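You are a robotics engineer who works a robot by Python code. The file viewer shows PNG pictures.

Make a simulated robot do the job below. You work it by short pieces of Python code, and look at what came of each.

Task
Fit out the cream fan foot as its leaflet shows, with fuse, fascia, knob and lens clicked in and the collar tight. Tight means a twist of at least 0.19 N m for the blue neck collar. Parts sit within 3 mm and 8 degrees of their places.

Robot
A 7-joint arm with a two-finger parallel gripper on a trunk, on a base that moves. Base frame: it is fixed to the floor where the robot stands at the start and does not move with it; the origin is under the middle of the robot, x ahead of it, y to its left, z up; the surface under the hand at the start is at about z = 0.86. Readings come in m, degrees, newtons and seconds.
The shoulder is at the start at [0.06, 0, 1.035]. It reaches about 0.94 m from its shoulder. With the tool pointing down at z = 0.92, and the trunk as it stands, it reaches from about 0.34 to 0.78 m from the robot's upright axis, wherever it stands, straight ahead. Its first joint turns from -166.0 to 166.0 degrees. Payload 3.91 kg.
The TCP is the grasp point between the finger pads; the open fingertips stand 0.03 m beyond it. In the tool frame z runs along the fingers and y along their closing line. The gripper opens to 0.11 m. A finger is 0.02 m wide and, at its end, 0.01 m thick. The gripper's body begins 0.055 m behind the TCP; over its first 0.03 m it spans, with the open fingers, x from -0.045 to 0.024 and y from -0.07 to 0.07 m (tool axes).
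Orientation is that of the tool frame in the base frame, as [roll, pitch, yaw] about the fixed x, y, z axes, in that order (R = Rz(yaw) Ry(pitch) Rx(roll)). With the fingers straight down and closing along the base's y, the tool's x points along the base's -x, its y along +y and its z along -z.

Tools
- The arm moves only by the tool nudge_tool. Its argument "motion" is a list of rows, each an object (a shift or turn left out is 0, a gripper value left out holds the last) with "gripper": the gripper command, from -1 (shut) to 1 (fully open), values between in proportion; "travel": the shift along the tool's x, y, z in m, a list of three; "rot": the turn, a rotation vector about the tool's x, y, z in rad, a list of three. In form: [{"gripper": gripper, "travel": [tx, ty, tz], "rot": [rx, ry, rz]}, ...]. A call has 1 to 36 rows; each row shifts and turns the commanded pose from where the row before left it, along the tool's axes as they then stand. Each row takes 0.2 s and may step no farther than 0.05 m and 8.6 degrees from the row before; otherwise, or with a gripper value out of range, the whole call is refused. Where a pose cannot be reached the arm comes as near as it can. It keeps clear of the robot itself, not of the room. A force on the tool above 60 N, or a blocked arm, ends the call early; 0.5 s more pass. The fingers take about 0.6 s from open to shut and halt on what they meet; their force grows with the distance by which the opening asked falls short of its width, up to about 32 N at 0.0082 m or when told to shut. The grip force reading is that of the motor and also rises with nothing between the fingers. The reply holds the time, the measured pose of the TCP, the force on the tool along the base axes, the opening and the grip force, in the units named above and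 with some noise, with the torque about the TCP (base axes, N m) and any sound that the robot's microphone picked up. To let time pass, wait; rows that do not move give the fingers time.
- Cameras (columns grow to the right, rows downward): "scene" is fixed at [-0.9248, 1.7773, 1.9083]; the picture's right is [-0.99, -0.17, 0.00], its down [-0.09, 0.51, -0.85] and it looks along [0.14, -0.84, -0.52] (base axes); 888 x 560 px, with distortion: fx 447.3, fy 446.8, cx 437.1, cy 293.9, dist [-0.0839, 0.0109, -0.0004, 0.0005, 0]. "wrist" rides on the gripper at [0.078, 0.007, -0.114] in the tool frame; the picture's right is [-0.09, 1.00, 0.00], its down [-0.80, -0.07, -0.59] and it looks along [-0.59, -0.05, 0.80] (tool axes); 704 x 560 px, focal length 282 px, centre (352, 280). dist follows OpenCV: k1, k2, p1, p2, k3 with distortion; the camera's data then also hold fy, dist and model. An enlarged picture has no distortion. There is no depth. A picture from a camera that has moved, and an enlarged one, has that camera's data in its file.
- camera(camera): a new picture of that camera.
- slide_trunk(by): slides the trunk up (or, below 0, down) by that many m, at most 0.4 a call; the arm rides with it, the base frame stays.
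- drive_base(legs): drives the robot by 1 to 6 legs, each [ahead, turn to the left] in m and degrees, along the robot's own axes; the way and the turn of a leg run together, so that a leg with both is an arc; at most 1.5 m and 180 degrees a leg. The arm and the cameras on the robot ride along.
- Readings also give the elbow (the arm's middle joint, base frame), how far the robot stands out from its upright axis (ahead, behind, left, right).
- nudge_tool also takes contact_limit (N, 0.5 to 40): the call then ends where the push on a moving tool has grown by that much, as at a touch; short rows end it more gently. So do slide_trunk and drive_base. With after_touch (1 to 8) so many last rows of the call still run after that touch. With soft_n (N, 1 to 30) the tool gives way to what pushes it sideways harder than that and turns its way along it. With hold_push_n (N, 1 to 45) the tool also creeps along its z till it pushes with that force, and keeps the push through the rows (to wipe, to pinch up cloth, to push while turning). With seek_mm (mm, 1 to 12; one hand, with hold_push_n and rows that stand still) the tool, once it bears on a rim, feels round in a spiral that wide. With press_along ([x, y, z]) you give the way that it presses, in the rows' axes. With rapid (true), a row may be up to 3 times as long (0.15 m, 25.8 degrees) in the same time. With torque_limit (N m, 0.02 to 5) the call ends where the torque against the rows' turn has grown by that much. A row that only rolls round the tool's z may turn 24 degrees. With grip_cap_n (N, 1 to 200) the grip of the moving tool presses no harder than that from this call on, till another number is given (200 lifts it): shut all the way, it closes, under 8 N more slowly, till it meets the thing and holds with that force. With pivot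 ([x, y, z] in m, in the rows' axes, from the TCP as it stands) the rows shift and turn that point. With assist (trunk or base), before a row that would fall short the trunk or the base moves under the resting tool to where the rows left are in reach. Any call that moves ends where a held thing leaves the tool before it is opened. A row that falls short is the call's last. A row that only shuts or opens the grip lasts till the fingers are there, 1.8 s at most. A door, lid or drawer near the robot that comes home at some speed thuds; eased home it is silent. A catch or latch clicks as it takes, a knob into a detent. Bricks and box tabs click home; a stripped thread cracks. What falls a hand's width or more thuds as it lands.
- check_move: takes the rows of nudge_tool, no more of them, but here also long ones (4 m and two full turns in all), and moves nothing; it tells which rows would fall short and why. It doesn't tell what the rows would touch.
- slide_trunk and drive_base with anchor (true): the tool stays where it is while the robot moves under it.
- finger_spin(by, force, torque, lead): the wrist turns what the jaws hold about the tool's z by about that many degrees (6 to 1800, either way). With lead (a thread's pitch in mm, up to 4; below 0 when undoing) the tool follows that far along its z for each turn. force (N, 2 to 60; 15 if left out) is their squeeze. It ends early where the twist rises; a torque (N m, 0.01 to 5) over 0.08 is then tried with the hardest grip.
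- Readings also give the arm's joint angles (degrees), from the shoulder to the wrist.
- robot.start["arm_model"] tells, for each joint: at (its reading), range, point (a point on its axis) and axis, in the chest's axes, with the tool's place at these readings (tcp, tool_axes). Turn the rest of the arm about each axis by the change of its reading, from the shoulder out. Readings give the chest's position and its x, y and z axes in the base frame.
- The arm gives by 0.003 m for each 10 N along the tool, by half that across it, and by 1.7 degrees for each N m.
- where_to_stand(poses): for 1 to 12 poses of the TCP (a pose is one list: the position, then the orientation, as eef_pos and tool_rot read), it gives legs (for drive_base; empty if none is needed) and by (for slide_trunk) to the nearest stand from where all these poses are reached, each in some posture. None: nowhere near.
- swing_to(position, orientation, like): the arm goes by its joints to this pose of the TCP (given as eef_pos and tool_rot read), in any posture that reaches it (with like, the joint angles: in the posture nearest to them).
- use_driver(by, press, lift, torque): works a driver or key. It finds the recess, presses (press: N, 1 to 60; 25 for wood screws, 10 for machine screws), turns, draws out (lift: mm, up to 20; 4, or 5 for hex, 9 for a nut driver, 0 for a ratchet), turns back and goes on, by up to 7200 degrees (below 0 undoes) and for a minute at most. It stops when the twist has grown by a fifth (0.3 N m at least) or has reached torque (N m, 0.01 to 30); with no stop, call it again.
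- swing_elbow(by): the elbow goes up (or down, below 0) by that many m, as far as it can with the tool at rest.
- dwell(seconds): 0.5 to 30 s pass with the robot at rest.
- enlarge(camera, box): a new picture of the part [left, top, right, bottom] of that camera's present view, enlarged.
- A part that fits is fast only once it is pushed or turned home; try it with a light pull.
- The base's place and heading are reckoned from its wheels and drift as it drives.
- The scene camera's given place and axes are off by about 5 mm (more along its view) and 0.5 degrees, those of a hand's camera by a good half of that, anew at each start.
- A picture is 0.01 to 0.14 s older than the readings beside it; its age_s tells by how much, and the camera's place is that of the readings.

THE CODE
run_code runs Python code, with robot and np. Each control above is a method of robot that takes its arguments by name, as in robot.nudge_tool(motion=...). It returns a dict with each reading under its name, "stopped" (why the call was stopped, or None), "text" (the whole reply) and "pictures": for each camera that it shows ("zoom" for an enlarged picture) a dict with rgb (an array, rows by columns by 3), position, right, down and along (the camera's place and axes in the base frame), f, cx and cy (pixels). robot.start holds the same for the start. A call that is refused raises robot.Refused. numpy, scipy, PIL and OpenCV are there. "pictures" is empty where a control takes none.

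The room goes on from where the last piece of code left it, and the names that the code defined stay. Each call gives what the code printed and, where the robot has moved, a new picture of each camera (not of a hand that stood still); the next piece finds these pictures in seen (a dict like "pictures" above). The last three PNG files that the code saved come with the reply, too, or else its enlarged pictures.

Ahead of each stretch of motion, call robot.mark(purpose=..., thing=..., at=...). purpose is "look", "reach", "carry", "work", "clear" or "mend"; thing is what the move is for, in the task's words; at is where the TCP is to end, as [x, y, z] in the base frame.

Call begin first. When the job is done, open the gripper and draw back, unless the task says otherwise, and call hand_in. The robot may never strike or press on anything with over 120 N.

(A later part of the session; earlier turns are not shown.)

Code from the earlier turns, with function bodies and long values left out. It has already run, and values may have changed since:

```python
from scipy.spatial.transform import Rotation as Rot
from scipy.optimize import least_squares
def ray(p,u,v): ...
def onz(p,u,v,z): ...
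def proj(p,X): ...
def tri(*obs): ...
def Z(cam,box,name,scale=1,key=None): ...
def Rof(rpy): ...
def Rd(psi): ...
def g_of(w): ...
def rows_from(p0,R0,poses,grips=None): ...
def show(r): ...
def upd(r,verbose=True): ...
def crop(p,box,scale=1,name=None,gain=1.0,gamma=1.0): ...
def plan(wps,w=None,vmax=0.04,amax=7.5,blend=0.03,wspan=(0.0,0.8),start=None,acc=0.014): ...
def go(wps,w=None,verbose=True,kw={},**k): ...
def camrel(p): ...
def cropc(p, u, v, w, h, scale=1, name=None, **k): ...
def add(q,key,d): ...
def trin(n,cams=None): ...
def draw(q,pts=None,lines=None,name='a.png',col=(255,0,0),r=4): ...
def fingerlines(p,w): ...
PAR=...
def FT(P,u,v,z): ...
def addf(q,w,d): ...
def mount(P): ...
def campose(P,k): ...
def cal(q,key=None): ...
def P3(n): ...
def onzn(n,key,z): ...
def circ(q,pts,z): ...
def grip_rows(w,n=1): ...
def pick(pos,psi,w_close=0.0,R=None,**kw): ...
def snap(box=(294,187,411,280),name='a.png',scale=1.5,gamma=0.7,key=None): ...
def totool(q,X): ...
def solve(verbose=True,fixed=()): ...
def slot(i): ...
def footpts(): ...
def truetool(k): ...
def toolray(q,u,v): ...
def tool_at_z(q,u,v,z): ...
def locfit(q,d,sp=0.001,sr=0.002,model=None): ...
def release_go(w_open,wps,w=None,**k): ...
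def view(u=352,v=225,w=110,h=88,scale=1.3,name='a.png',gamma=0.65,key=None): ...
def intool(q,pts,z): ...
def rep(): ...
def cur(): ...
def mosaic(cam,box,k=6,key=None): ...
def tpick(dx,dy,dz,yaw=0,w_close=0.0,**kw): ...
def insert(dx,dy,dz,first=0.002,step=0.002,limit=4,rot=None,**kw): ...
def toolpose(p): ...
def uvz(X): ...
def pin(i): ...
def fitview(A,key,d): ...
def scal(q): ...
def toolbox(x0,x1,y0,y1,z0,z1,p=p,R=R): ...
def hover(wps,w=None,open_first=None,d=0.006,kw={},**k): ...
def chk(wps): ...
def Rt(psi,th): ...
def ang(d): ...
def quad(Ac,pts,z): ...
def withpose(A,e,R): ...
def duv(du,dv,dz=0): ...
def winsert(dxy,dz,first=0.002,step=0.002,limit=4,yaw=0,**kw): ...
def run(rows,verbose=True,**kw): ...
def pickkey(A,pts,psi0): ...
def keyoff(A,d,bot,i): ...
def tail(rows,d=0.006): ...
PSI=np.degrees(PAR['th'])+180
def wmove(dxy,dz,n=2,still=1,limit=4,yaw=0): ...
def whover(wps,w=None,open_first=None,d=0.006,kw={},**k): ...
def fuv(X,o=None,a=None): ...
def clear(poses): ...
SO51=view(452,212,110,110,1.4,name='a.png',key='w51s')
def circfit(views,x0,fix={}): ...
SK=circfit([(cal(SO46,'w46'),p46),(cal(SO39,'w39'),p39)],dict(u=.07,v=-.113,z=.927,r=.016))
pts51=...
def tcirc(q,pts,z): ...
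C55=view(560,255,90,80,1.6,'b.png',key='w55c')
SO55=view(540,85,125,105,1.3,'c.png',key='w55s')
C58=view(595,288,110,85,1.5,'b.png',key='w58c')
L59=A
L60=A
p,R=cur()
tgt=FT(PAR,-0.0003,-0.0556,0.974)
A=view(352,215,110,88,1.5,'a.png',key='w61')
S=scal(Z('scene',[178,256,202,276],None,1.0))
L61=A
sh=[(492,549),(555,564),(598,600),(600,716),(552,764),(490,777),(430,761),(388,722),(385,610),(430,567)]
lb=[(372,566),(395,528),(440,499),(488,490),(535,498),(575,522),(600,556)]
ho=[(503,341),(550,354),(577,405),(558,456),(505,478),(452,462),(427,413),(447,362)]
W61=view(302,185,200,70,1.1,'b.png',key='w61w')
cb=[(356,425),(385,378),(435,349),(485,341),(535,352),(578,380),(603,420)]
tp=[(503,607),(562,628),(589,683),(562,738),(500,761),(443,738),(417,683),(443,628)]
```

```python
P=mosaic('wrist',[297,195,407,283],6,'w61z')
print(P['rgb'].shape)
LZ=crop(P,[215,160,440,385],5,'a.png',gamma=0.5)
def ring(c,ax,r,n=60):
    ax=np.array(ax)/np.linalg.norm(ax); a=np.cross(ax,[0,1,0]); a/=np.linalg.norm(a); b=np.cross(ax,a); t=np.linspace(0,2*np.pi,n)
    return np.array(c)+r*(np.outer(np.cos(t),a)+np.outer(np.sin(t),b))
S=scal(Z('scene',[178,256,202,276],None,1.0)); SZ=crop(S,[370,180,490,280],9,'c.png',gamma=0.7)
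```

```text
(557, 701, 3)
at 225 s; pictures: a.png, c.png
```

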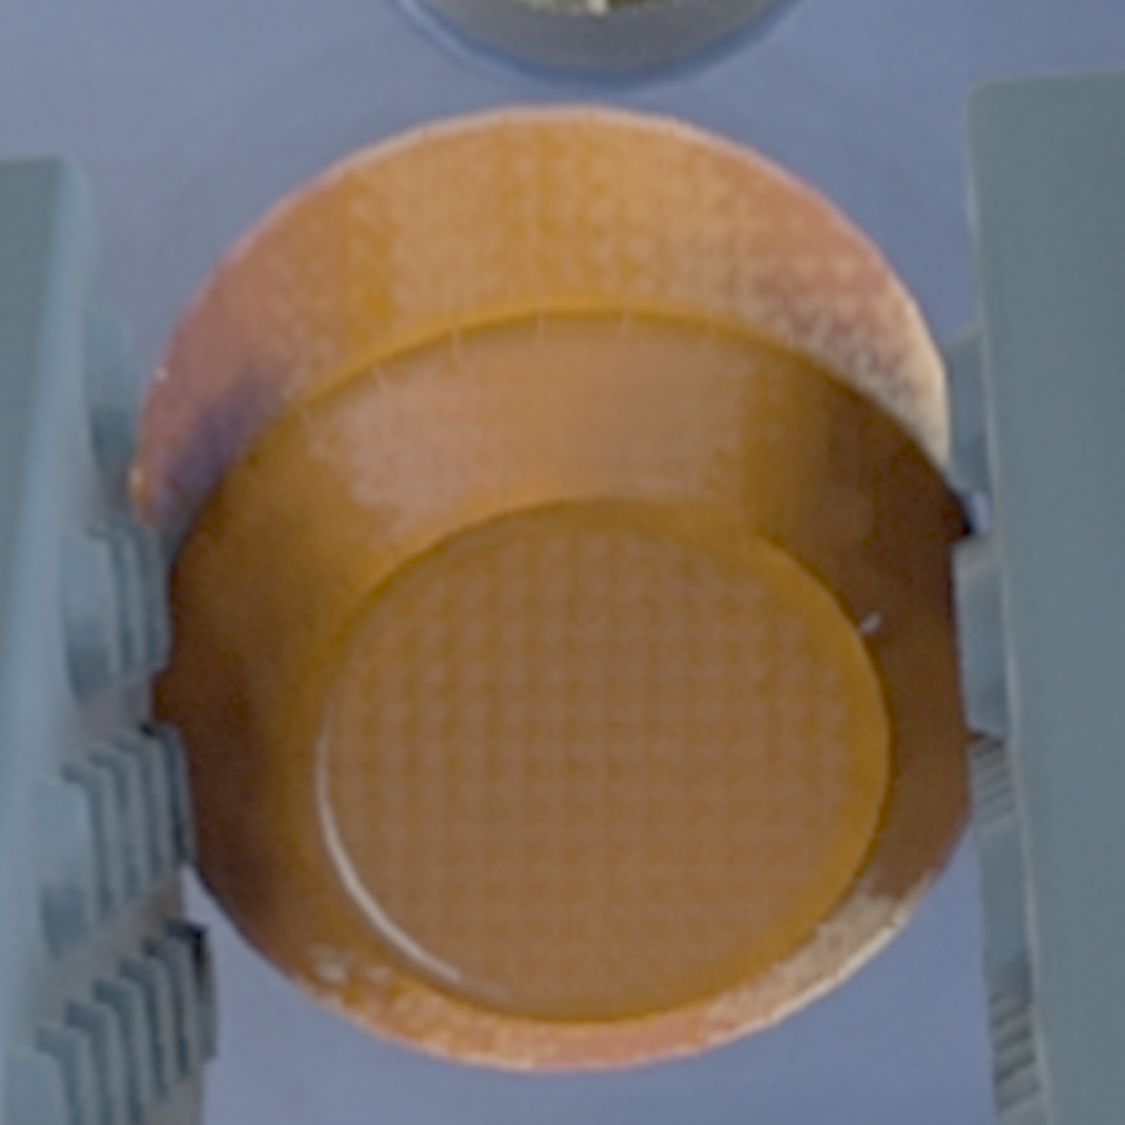

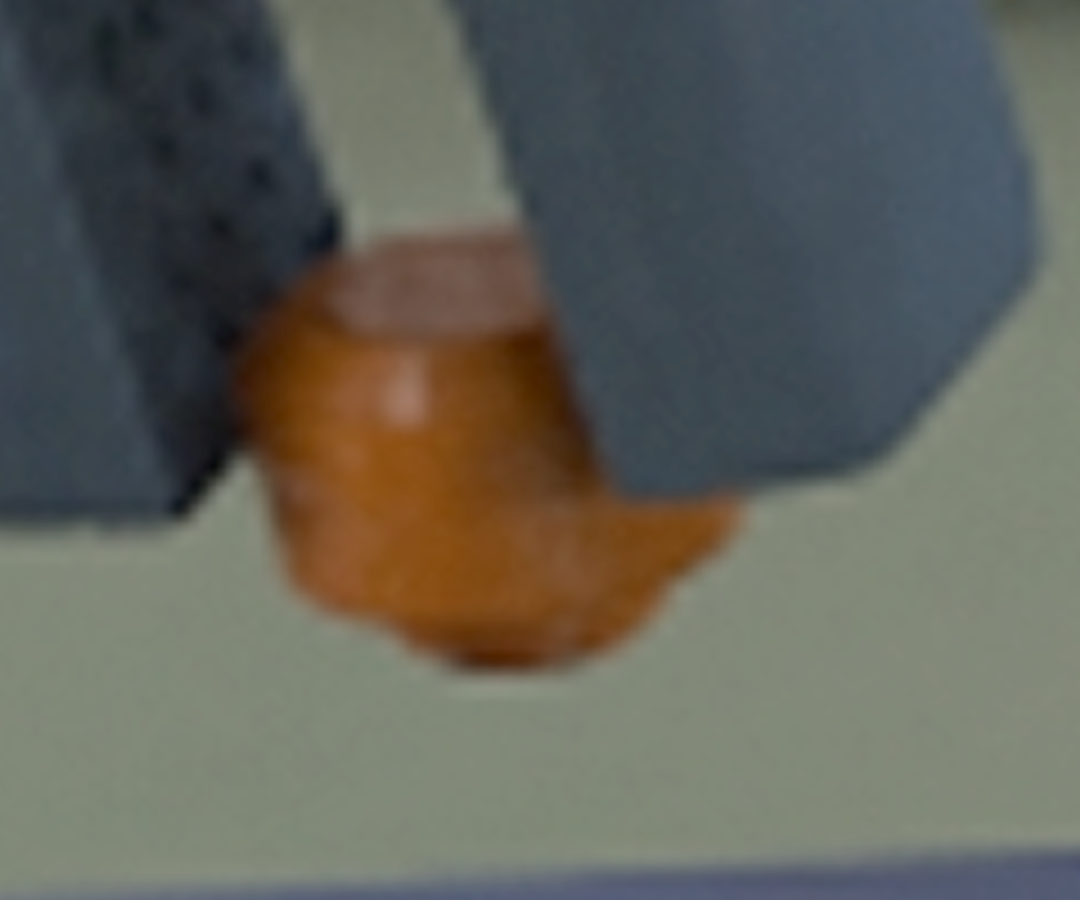

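```python
def lensfit(q,sets,model,z0,sz=0.0005):
    def f(x):
        c=x[:3]; ax=np.array([x[3],x[4],1.]); ax/=np.linalg.norm(ax); out=[]
        for pts,(h,rr) in zip(sets,model):
            ci=c+ax*h
            for u,v in pts:
                t,d=toolray(q,u,v); X=t+d*((ci-t)@ax)/(d@ax); out.append((np.linalg.norm(X-ci)-rr*x[5])*1000/0.06)
        return np.r_[out,(c[2]-z0)/sz,(x[5]-1)/0.02]
    s=least_squares(f,[0,0,z0,0,0,1],x_scale=[.001]*3+[.01]*3)
    x=s.x; print('top',np.round(x[:3]*1000,2),'lean x,y deg',np.round(np.degrees(x[3:5]),1),'scale',round(x[5],3),'rms',round(np.std(s.fun)*0.06,3)); return x
LM=[(0,0.00526),(0.0026,0.00795),(0.0101,0.00803)]
lensfit(L59,[[(498,409),(555,428),(580,480),(555,535),(498,553),(442,532),(419,480),(442,428)],[(490,353),(560,368),(605,412),(618,470),(598,528),(550,561),(495,570),(440,556),(397,518),(381,460),(393,410),(432,370)],[(392,368),(415,333),(455,311),(500,304),(545,313),(585,338),(607,370)]],LM,0.0384)
t1=[(590,500),(720,520),(820,585),(888,745),(850,880),(740,985),(595,1023),(460,995),(350,905),(305,760),(345,620),(450,535)]
t2=[(590,308),(720,325),(840,378),(945,470),(930,885),(830,985),(700,1052),(545,1070),(400,1042),(285,975),(200,885),(230,465),(330,378),(450,325)]
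t3=[(135,470),(165,350),(235,245),(340,160),(450,115),(560,104),(680,122),(790,175),(880,265),(938,370)]
x=lensfit(LZ,[t1,t2,t3],LM,0.0225)
```

```text
top [ 0.04  0.31 38.26] lean x,y deg [-0.1  0.1] scale 1.001 rms 0.07
top [ 1.21  0.43 21.46] lean x,y deg [-0.1 -4.9] scale 0.993 rms 0.118
at 225 s; pictures: none, as the robot has not moved
```

```python
p,R=cur()
H=p+R.apply([0.0010,0.00066,0.0616])
R1=R*Rot.from_rotvec([np.radians(-3.8),0,0])
stem=np.array([0.0009,-0.00095,0.0384])
q=H+[0,0,0.0015]-R1.apply(stem)
robot.mark(purpose='carry',thing='lens',at=[float(x) for x in q])
rows,_=plan([(q,R1)],vmax=0.008,acc=0.004)
r=run(rows+[{}])
W62=view(302,195,220,90,1.0,'b.png',key='w62w')
A=view(352,225,110,88,1.5,'a.png',key='w62')
S=scal(Z('scene',[178,256,202,276],None,1.0)); SZ=crop(S,[390,230,540,350],8,'c.png',gamma=0.7)
```

```text
clock: 226.8 | eef_pos: [0.5653, 0.1352, 0.9514] | tool_rot: [176.4, 0.3, -73.9] | ft_force: [0.0, -0.5, -0.5] | torque: [-0.05, -0.02, -0.01] | gripper_width: 0.0147 | finger_force: 32.1 | joint angles: [2.7, 34.1, 24.8, 94.9, -15.6, 58.3, -78.6] | joints allow a turn about the tool's z of: [310.0, -130.0]
  est-DR mm [-0.1  0.8 -0. ] deg [ 0.31 -0.18  0.13] DR [0.5658 0.1356 0.9523]
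at 227 s; pictures: scene, wrist, b.png, a.png, c.png
```

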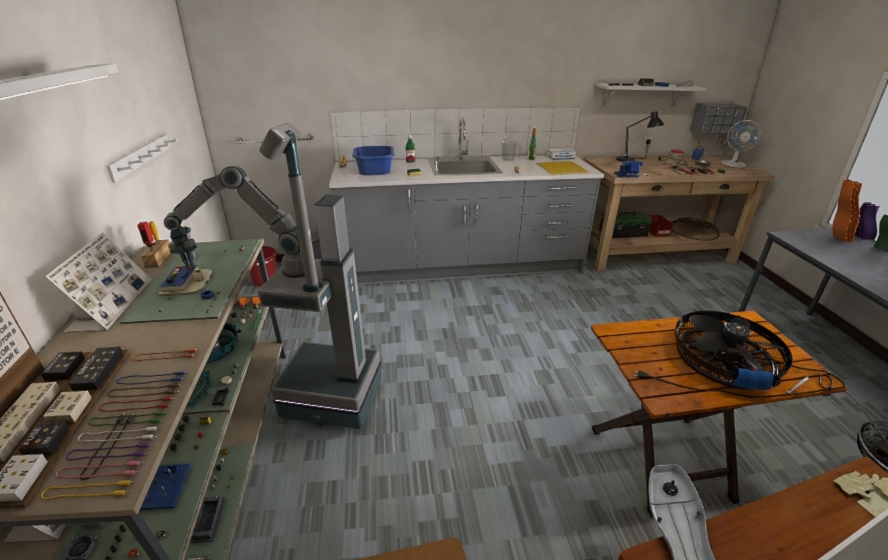

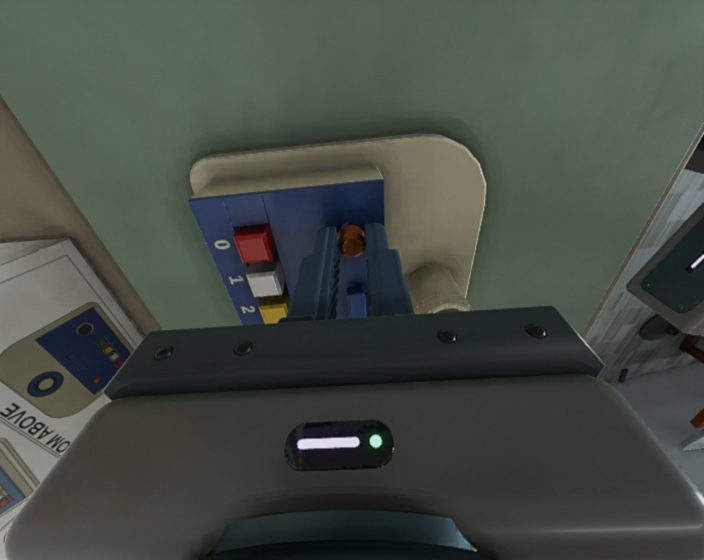

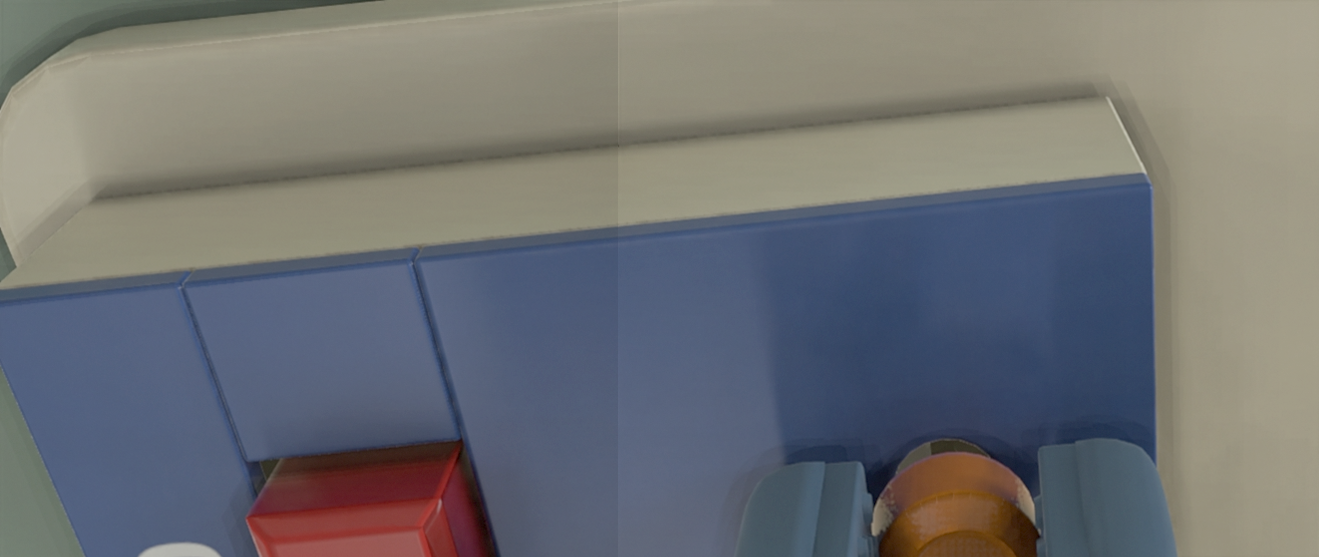

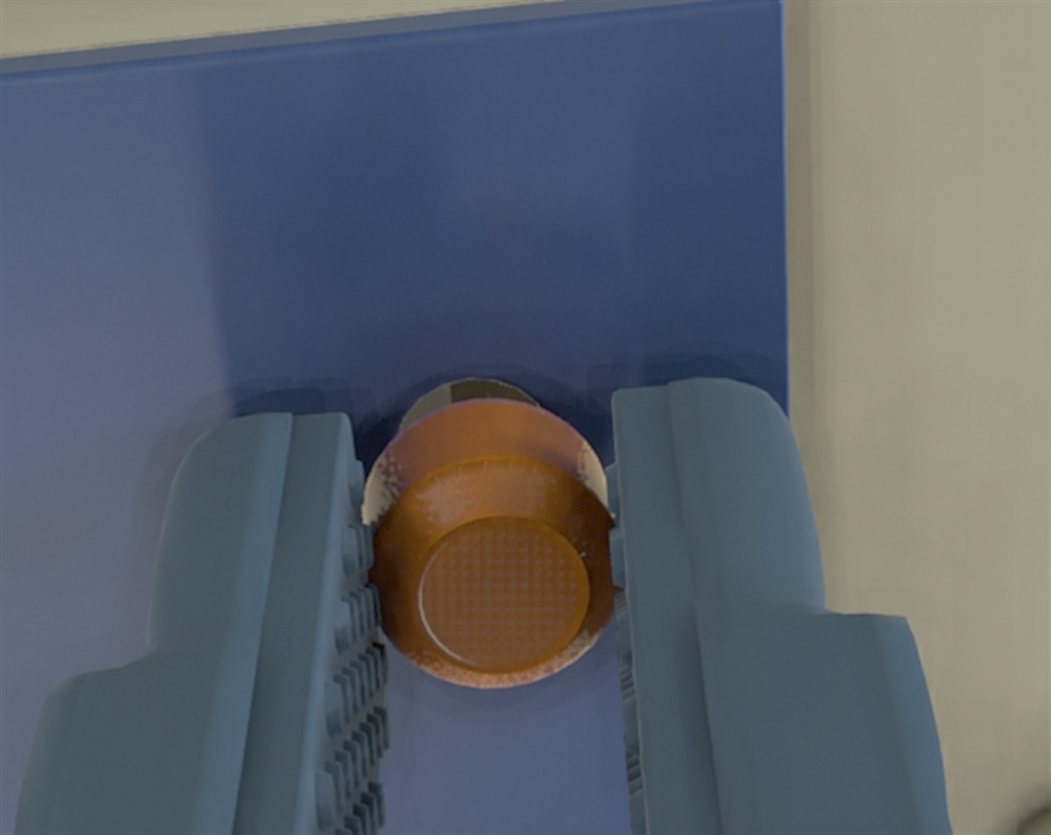

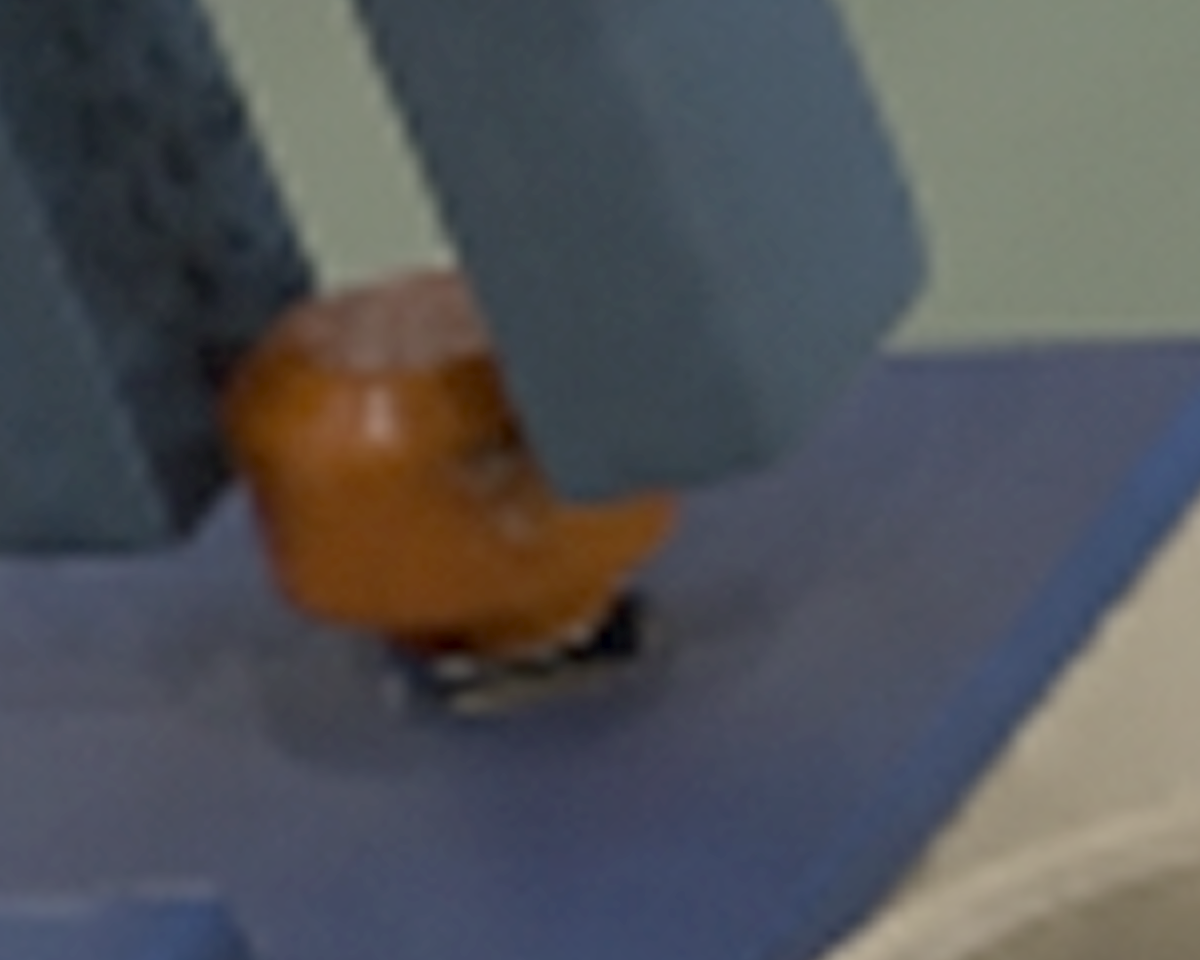

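```python
zf=0.9124
MOD={'c':onz(W61,1200,137,zf),'s1':onz(W61,262,221,zf),'s2':onz(W61,483,201,zf),'w1':onz(W61,316,393,zf),'w2':onz(W61,521,378,zf)}
HO=np.r_[circ(L61,ho,zf)[0],zf]
e,Rr=locfit(W62,{'c':(1153,184),'s1':(182,289),'s2':(415,264),'w1':(245,461),'w2':(461,440)},0.002,0.003,model=MOD)
ht=Rr.inv().apply(HO-e); print('hole in tool',ht*1000)
d=HO-(e+Rr.apply(stem)); print('hole - stem, world',d*1000,'tool',Rr.inv().apply(d)*1000)
arc=[(400,427),(418,400),(448,383),(480,378),(512,386),(538,404)]
print(tcirc(A,arc,ht[2]))
```

```text
locfit shift [-0.  -1.4  2.1  0.1 -0.1  0.6] res [0.2 0.2 0.5 0.3 0.7]
hole in tool [ 0.3613 -1.1764 41.9952]
hole - stem, world [-0.1592  0.515  -3.6022] tool [-0.5387 -0.2264  3.5952]
(array([ 0.42, -1.17]), np.float64(5.38), array([-0.01,  0.02, -0.02,  0.02, -0.01,  0.01]))
at 227 s; pictures: none, as the robot has not moved
```

```python
p,R=cur()
robot.mark(purpose='work',thing='lens',at=[float(p[0]),float(p[1]),0.943])
r=winsert([-0.0001,0.0003],0.0125,first=0.001,step=0.002,limit=6)
A=view(352,225,110,88,1.5,'a.png',key='w63')
S=scal(Z('scene',[178,256,202,276],None,1.0)); SZ=crop(S,[390,230,540,350],8,'c.png',gamma=0.7)
```

```text
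clock: 228.6 | eef_pos: [0.5666, 0.1355, 0.9461] | tool_rot: [176.0, -0.2, -74.1] | ft_force: [0.2, -2.6, 0.9] | torque: [-0.09, 0.02, -0.03] | gripper_width: 0.0147 | finger_force: 32.5 | joint angles: [2.3, 34.8, 24.4, 94.7, -16.1, 58.2, -78.2] | joints allow a turn about the tool's z of: [310.0, -130.0] | heard: snap | stopped in row 7: the force on the tool changed by as much as was asked; the commanded pose now lies on the row's line, as far along as the tool got
  DR z from reading
  est-DR mm [-0.2 -0.2  0. ] deg [-0.21  0.22  0.03] DR [0.5662 0.136  0.9468]
  down mm 5.4
at 229 s; pictures: scene, wrist, a.png, c.png
```

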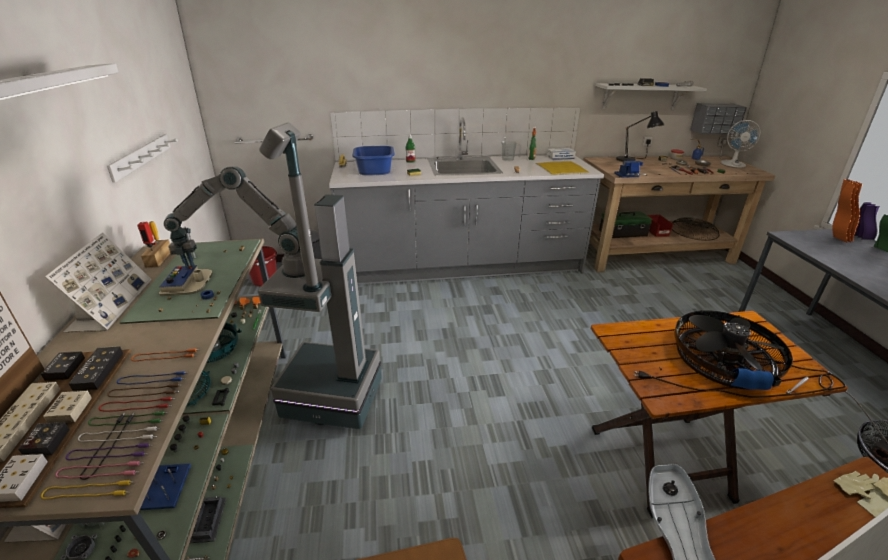

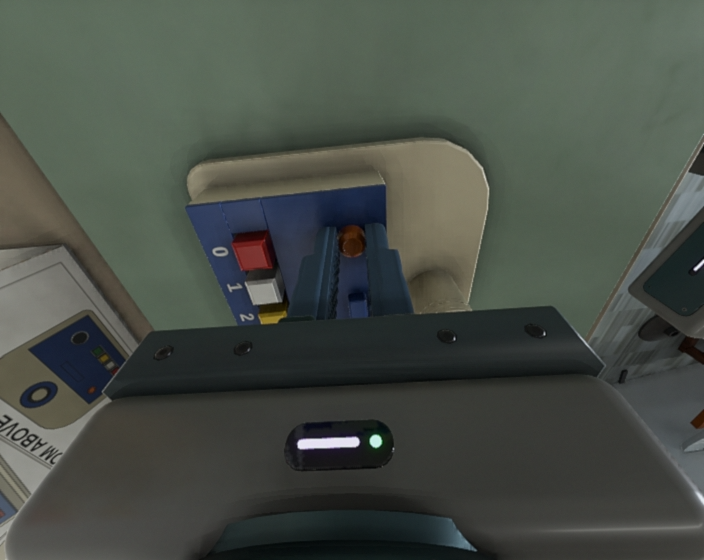

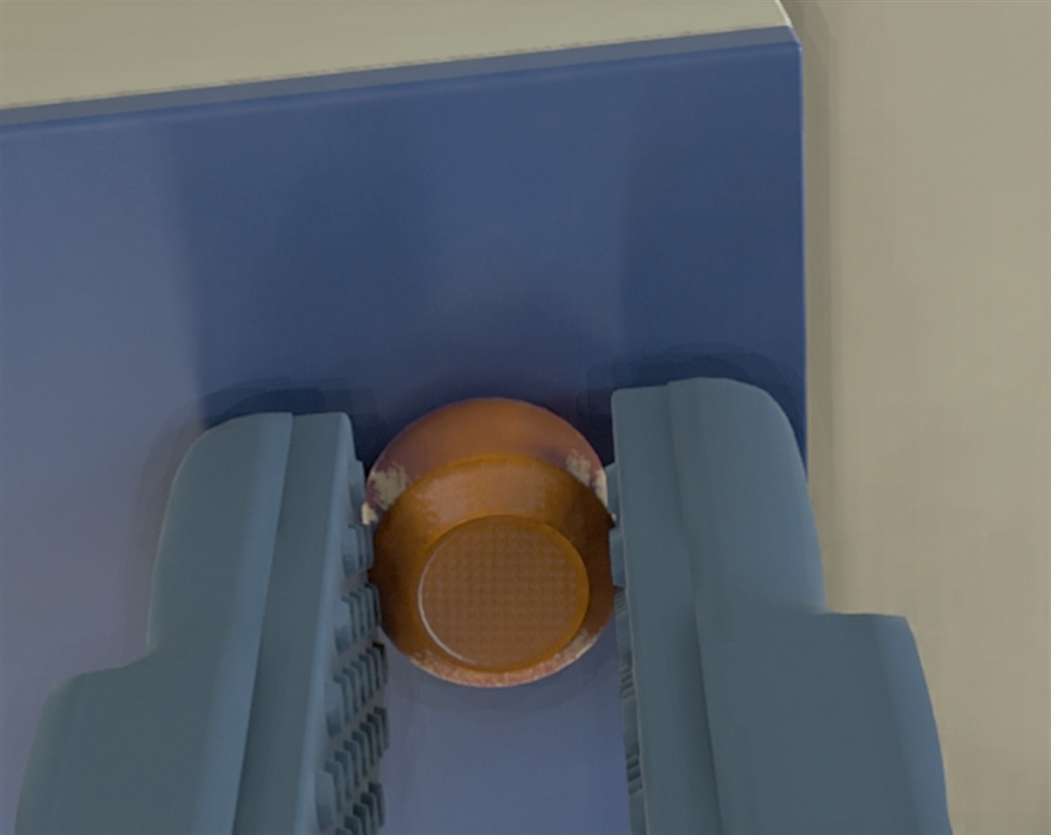

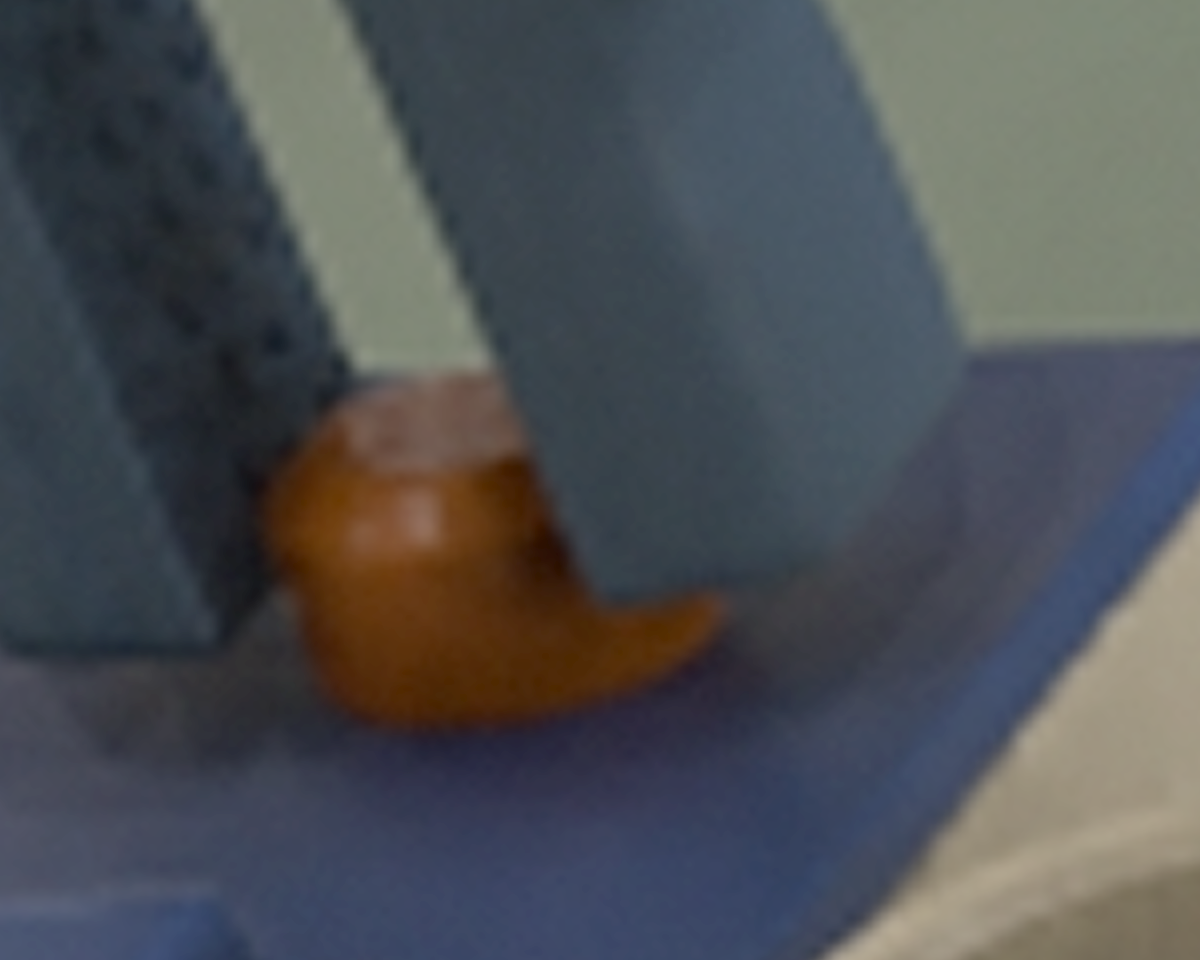

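```python
p,R=cur()
robot.mark(purpose='work',thing='lens',at=[float(p[0]),float(p[1]),float(p[2]+0.0015)])
r=run([{'travel':[float(x) for x in R.inv().apply([0,0,0.0016])]},{},{},{},{}])
S=scal(Z('scene',[178,256,202,276],None,1.0)); SZ=crop(S,[390,230,540,350],8,'c.png',gamma=0.7)
```

```text
clock: 229.6 | eef_pos: [0.5666, 0.1355, 0.9462] | tool_rot: [176.1, -0.2, -74.1] | ft_force: [1.2, -3.3, -3.5] | mean force: [0.55, -2.69, -3.65] | torque: [-0.09, -0.07, -0.05] | gripper_width: 0.0146 | finger_force: 31.3 | joint angles: [2.3, 34.7, 24.4, 94.7, -16.1, 58.2, -78.2] | joints allow a turn about the tool's z of: [310.0, -130.0]
  est-DR mm [ 0.2 -0.1 -1.5] deg [-0.2   0.2   0.05] DR [0.5657 0.1359 0.9484]
at 230 s; pictures: scene, wrist, c.png
```

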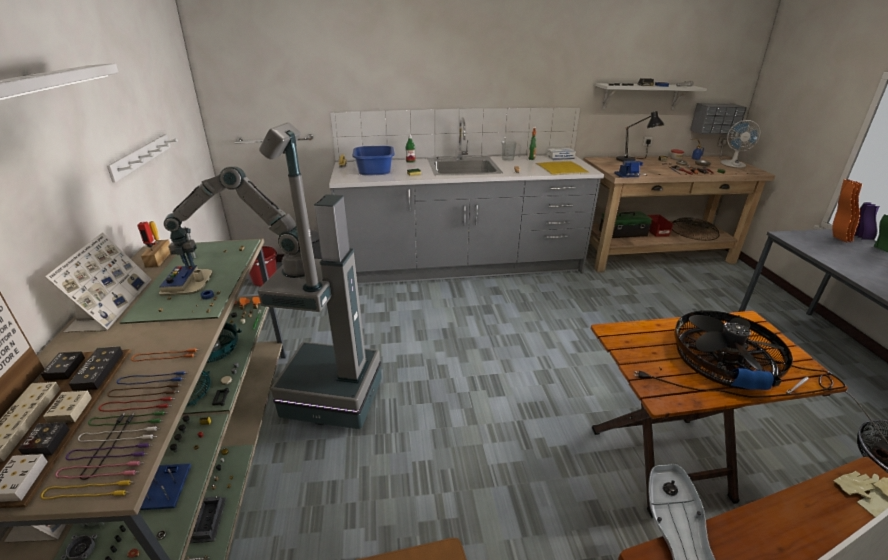

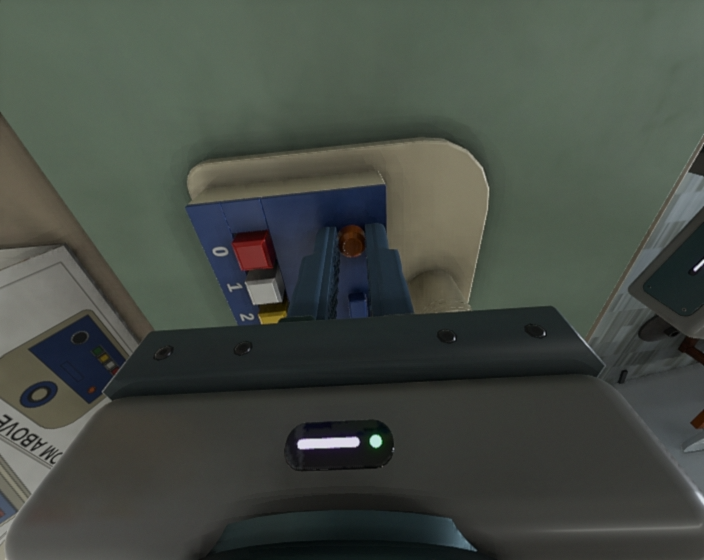

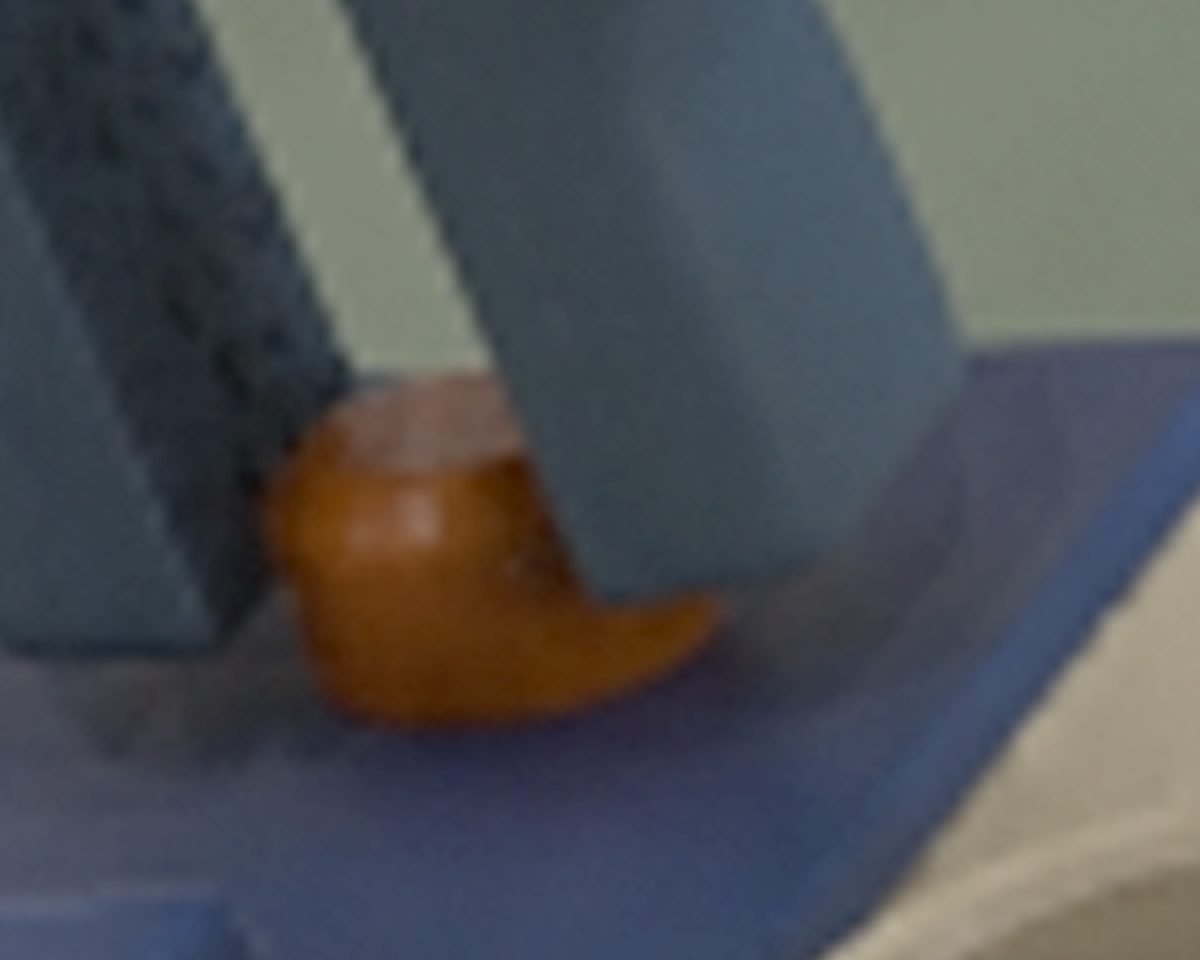

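```python
f51=[(520,378),(490,428),(440,474),(380,505),(322,513)]
f55=[(413,275),(427,330),(420,410),(385,490),(345,548),(305,582)]
r55=[(640,137),(725,152),(785,205),(815,300),(805,410),(755,530),(670,640),(560,715),(460,728),(370,700),(315,630),(291,530),(302,440),(345,335),(420,240),(520,172)]
print('rim'); circfit([(SO55,r55)],SK,fix={'z':SK['z']}); circfit([(SO51,pts51),(SO55,r55)],SK)
for rr in (0.0152,0.0155):
    print('floor',rr)
    circfit([(SO51,f51)],dict(SK,z=0.885),fix={'r':rr,'u':0.0698,'v':-0.1165})
    circfit([(SO55,f55)],dict(SK,z=0.885),fix={'r':rr,'u':0.0698,'v':-0.1165})
S=scal(robot.camera(camera='scene')['pictures']['scene'])
uv=proj(S,np.array([[0.6912,-0.0443,0.94]]))[0]; print(uv)
ST1=scal(Z('scene',[uv[0]-20,uv[1]-20,uv[0]+20,uv[1]+20],'a.png',1.3))
draw(ST1,lines=[ring([0.6912,-0.0443,z],[0,0,1],0.015) for z in (0.8712,1.011)],name='a.png')
ct=[(610,189),(700,208),(765,265),(780,340),(745,440),(690,510),(600,585),(480,641),(360,661),(250,640),(190,592),(168,515),(195,425),(260,335),(370,250),(490,202)]
ct58=[(700,190),(800,208),(868,262),(885,330),(845,430),(770,510),(650,595),(520,647),(380,664),(265,640),(208,590),(195,520),(235,420),(320,330),(440,255),(570,205)]
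circfit([(C55,ct),(C58,ct58)],dict(u=0.2,v=-0.2,z=0.887,r=0.027))
cb=[(78,430),(108,310),(200,208),(300,143),(400,107),(490,98),(560,110)]
print(circ(C55,cb,0.8712))
```

```text
rim
{'u': np.float64(68.3), 'v': np.float64(-116.36), 'r': np.float64(16.84)} [-0.1 -0.2 -0.3 -0.3 -0.2  0.1  0.6  0.7 -0.1 -0.5 -0.7 -0.2  0.2  0.6  0.5  0.1]
{'u': np.float64(68.29), 'v': np.float64(-115.47), 'z': np.float64(932.39), 'r': np.float64(16.51)} [-0.4 -0.2 -0.1 -0.1  0.5  1.   0.6  0.  -0.6 -1.  -0.8 -0.5 -0.5 -0.2  0.2 -0.1 -0.3 -0.5 -0.5 -0.3  0.2  0.4 -0.2 -0.4 -0.4  0.3  0.8  1.2  1.1
  0.6]
floor 0.0152
{'z': np.float64(883.13)} [-0.1 -0.  -0.   0.1 -0. ]
{'z': np.float64(882.33)} [ 0.9  0.7  0.3 -0.3 -0.5 -1. ]
floor 0.0155
{'z': np.float64(882.55)} [-0.1 -0.   0.   0.1 -0.1]
{'z': np.float64(881.69)} [ 0.9  0.7  0.3 -0.3 -0.5 -1. ]
[189.5822 245.5474]
{'u': np.float64(206.85), 'v': np.float64(-193.5), 'z': np.float64(893.54), 'r': np.float64(26.7)} [-0.4 -0.4 -0.4 -0.3 -0.2 -0.1  0.4  0.4  0.1 -0.1  0.   0.2  0.   0.2  0.3 -0.   0.1 -0.  -0.   0.2  0.2  0.   0.4  0.3 -0.4 -0.6 -0.5 -0.3  0.1
  0.3  0.3  0.4]
(array([0.3714, 0.2989]), np.float64(0.02727798127242298), array([-0.09,  0.22, -0.11, -0.05,  0.01, -0.01,  0.04]))
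at 230 s; pictures: a.png
```

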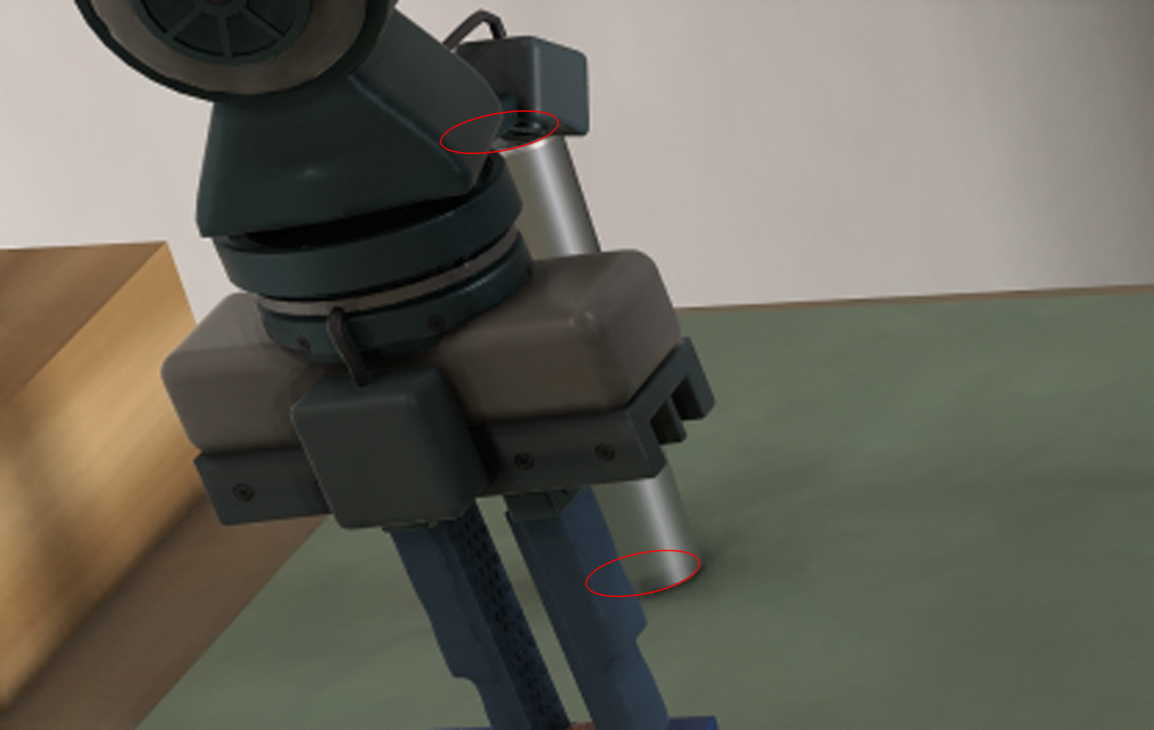

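```python
p,R=cur(); R0=Rd(PSI)
wps=[(p+[0,0,0.04],R),(np.array([0.635,0.04,1.062]),R0),(np.array([0.6912,-0.0446,1.052]),R0)]
robot.mark(purpose='reach',thing='tube',at=[0.6912,-0.0446,1.052])
r=whover(wps,w=0.046,open_first=0.025,wspan=(0.25,0.8))
A=view(352,225,140,120,1.2,'a.png',key='w64')
S=scal(Z('scene',[158,258,204,294],'c.png',1.3))
```

```text
clock: 233.4 | eef_pos: [0.6911, -0.0461, 1.0507] | tool_rot: [179.8, -0.1, -73.9] | ft_force: [0.1, 1.3, 0.3] | torque: [0.01, -0.05, -0.01] | gripper_width: 0.0464 | finger_force: 0.0 | joint angles: [15.3, 43.5, 22.6, 59.8, -15.8, 79.5, -101.6] | joints allow a turn about the tool's z of: [300.0, -80.0]
  est-DR mm [ 0.8 -1.  -0.2] deg [-0.01  0.14  0.09] DR [ 0.6912 -0.0446  1.052 ]
at 233 s; pictures: scene, wrist, a.png, c.png
```

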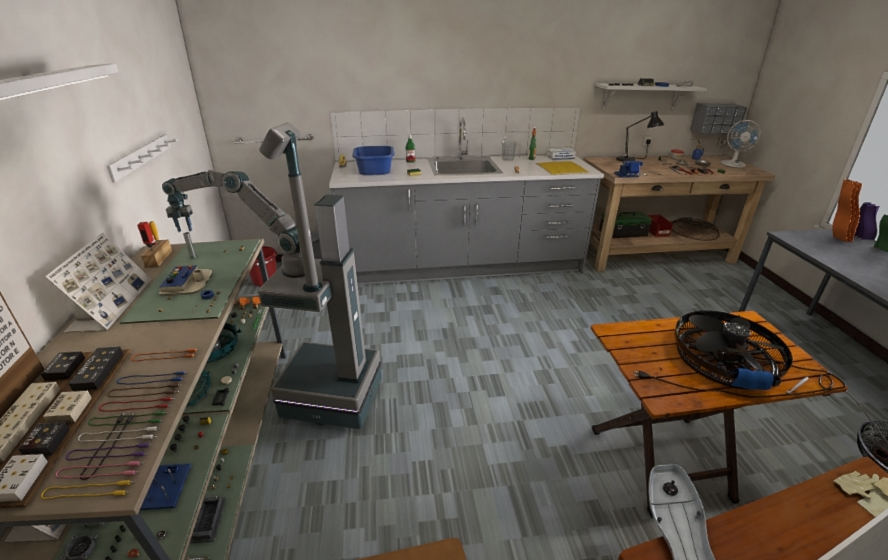

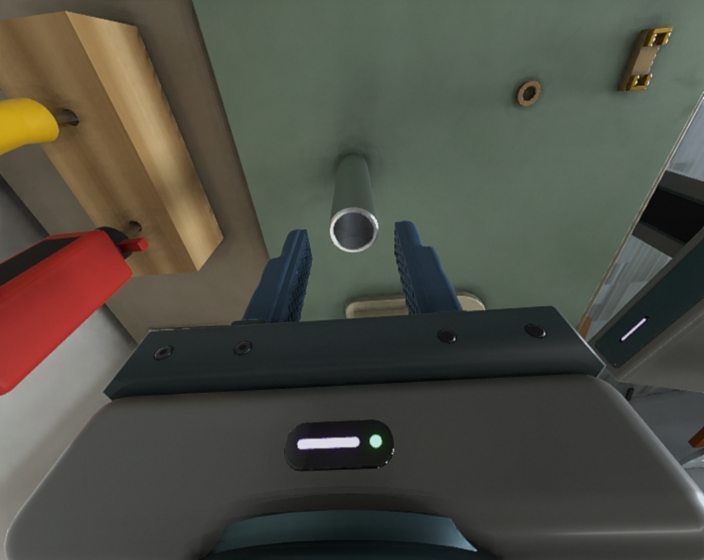

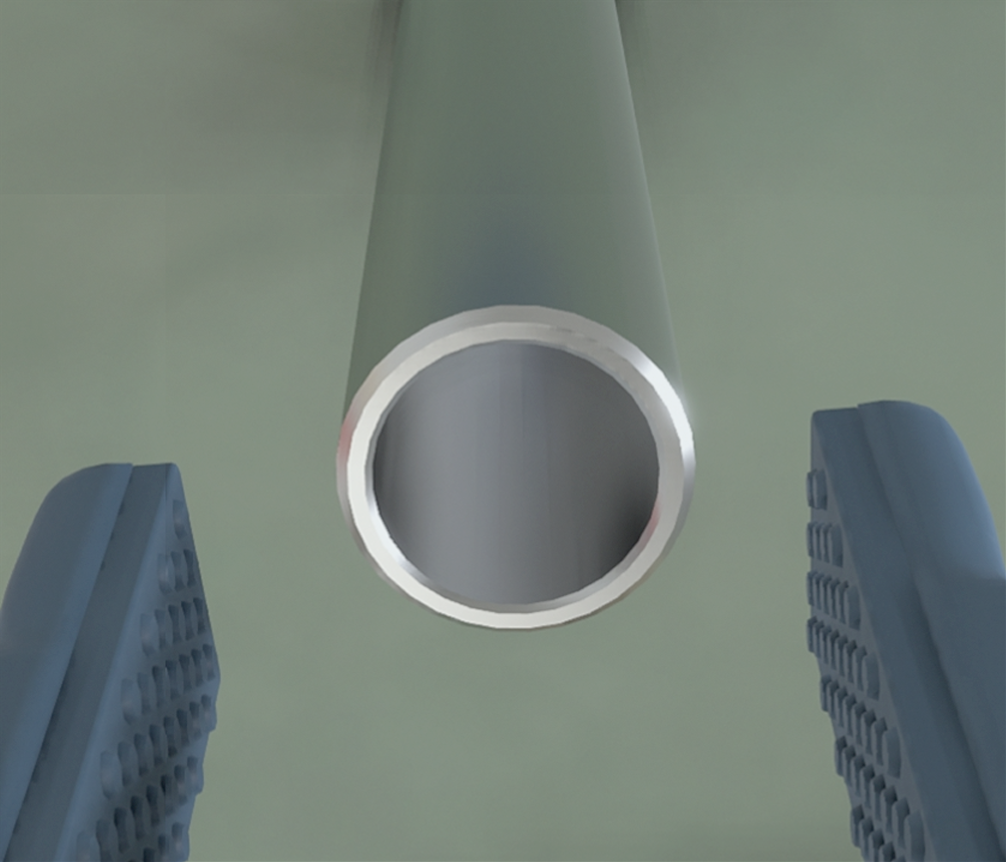

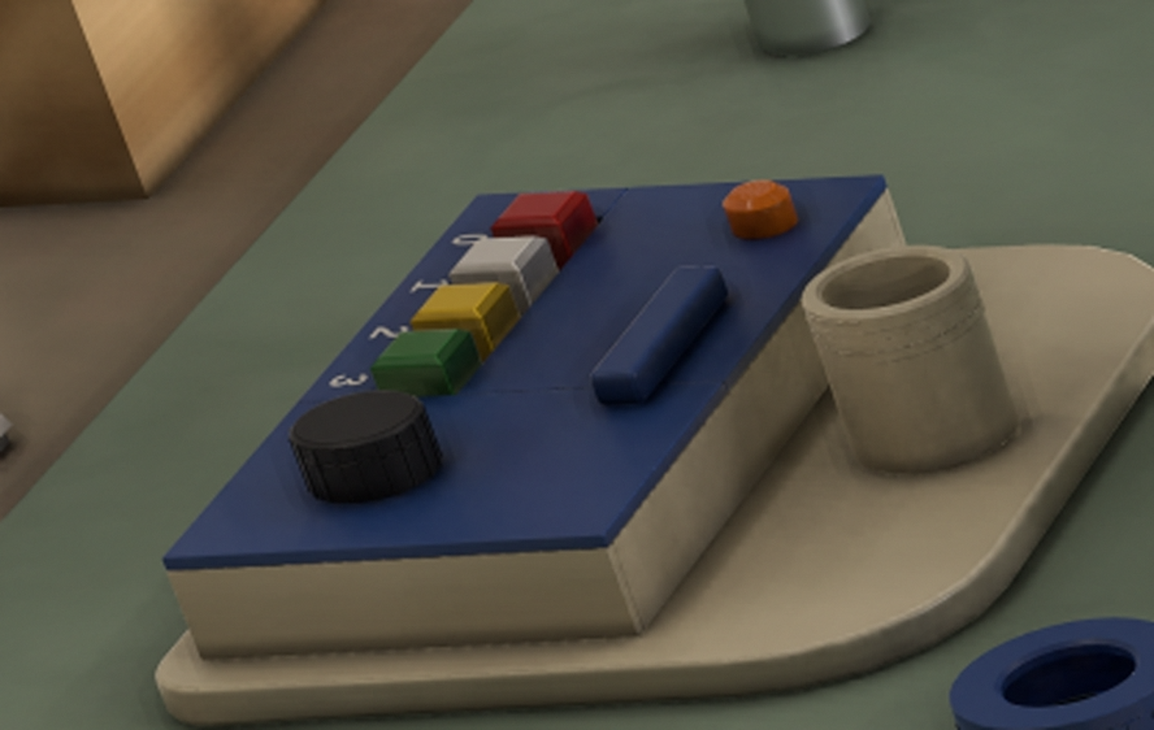

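```python
T64=A
to=[(515,305),(600,322),(665,375),(695,460),(675,540),(610,604),(520,630),(430,610),(362,555),(336,475),(358,390),(425,327)]
for z in (0.040,0.041,0.042,0.043,0.044): print(z,tcirc(A,to,z)[:2])
T64b=view(352,165,110,88,1.5,'a.png',key='w64b')
```

```text
0.04 (array([1.44, 1.08]), np.float64(14.67))
0.041 (array([0.94, 1.04]), np.float64(14.76))
0.042 (array([0.44, 1.01]), np.float64(14.86))
0.043 (array([-0.06,  0.97]), np.float64(14.96))
0.044 (array([-0.56,  0.93]), np.float64(15.05))
at 233 s; pictures: a.png
```

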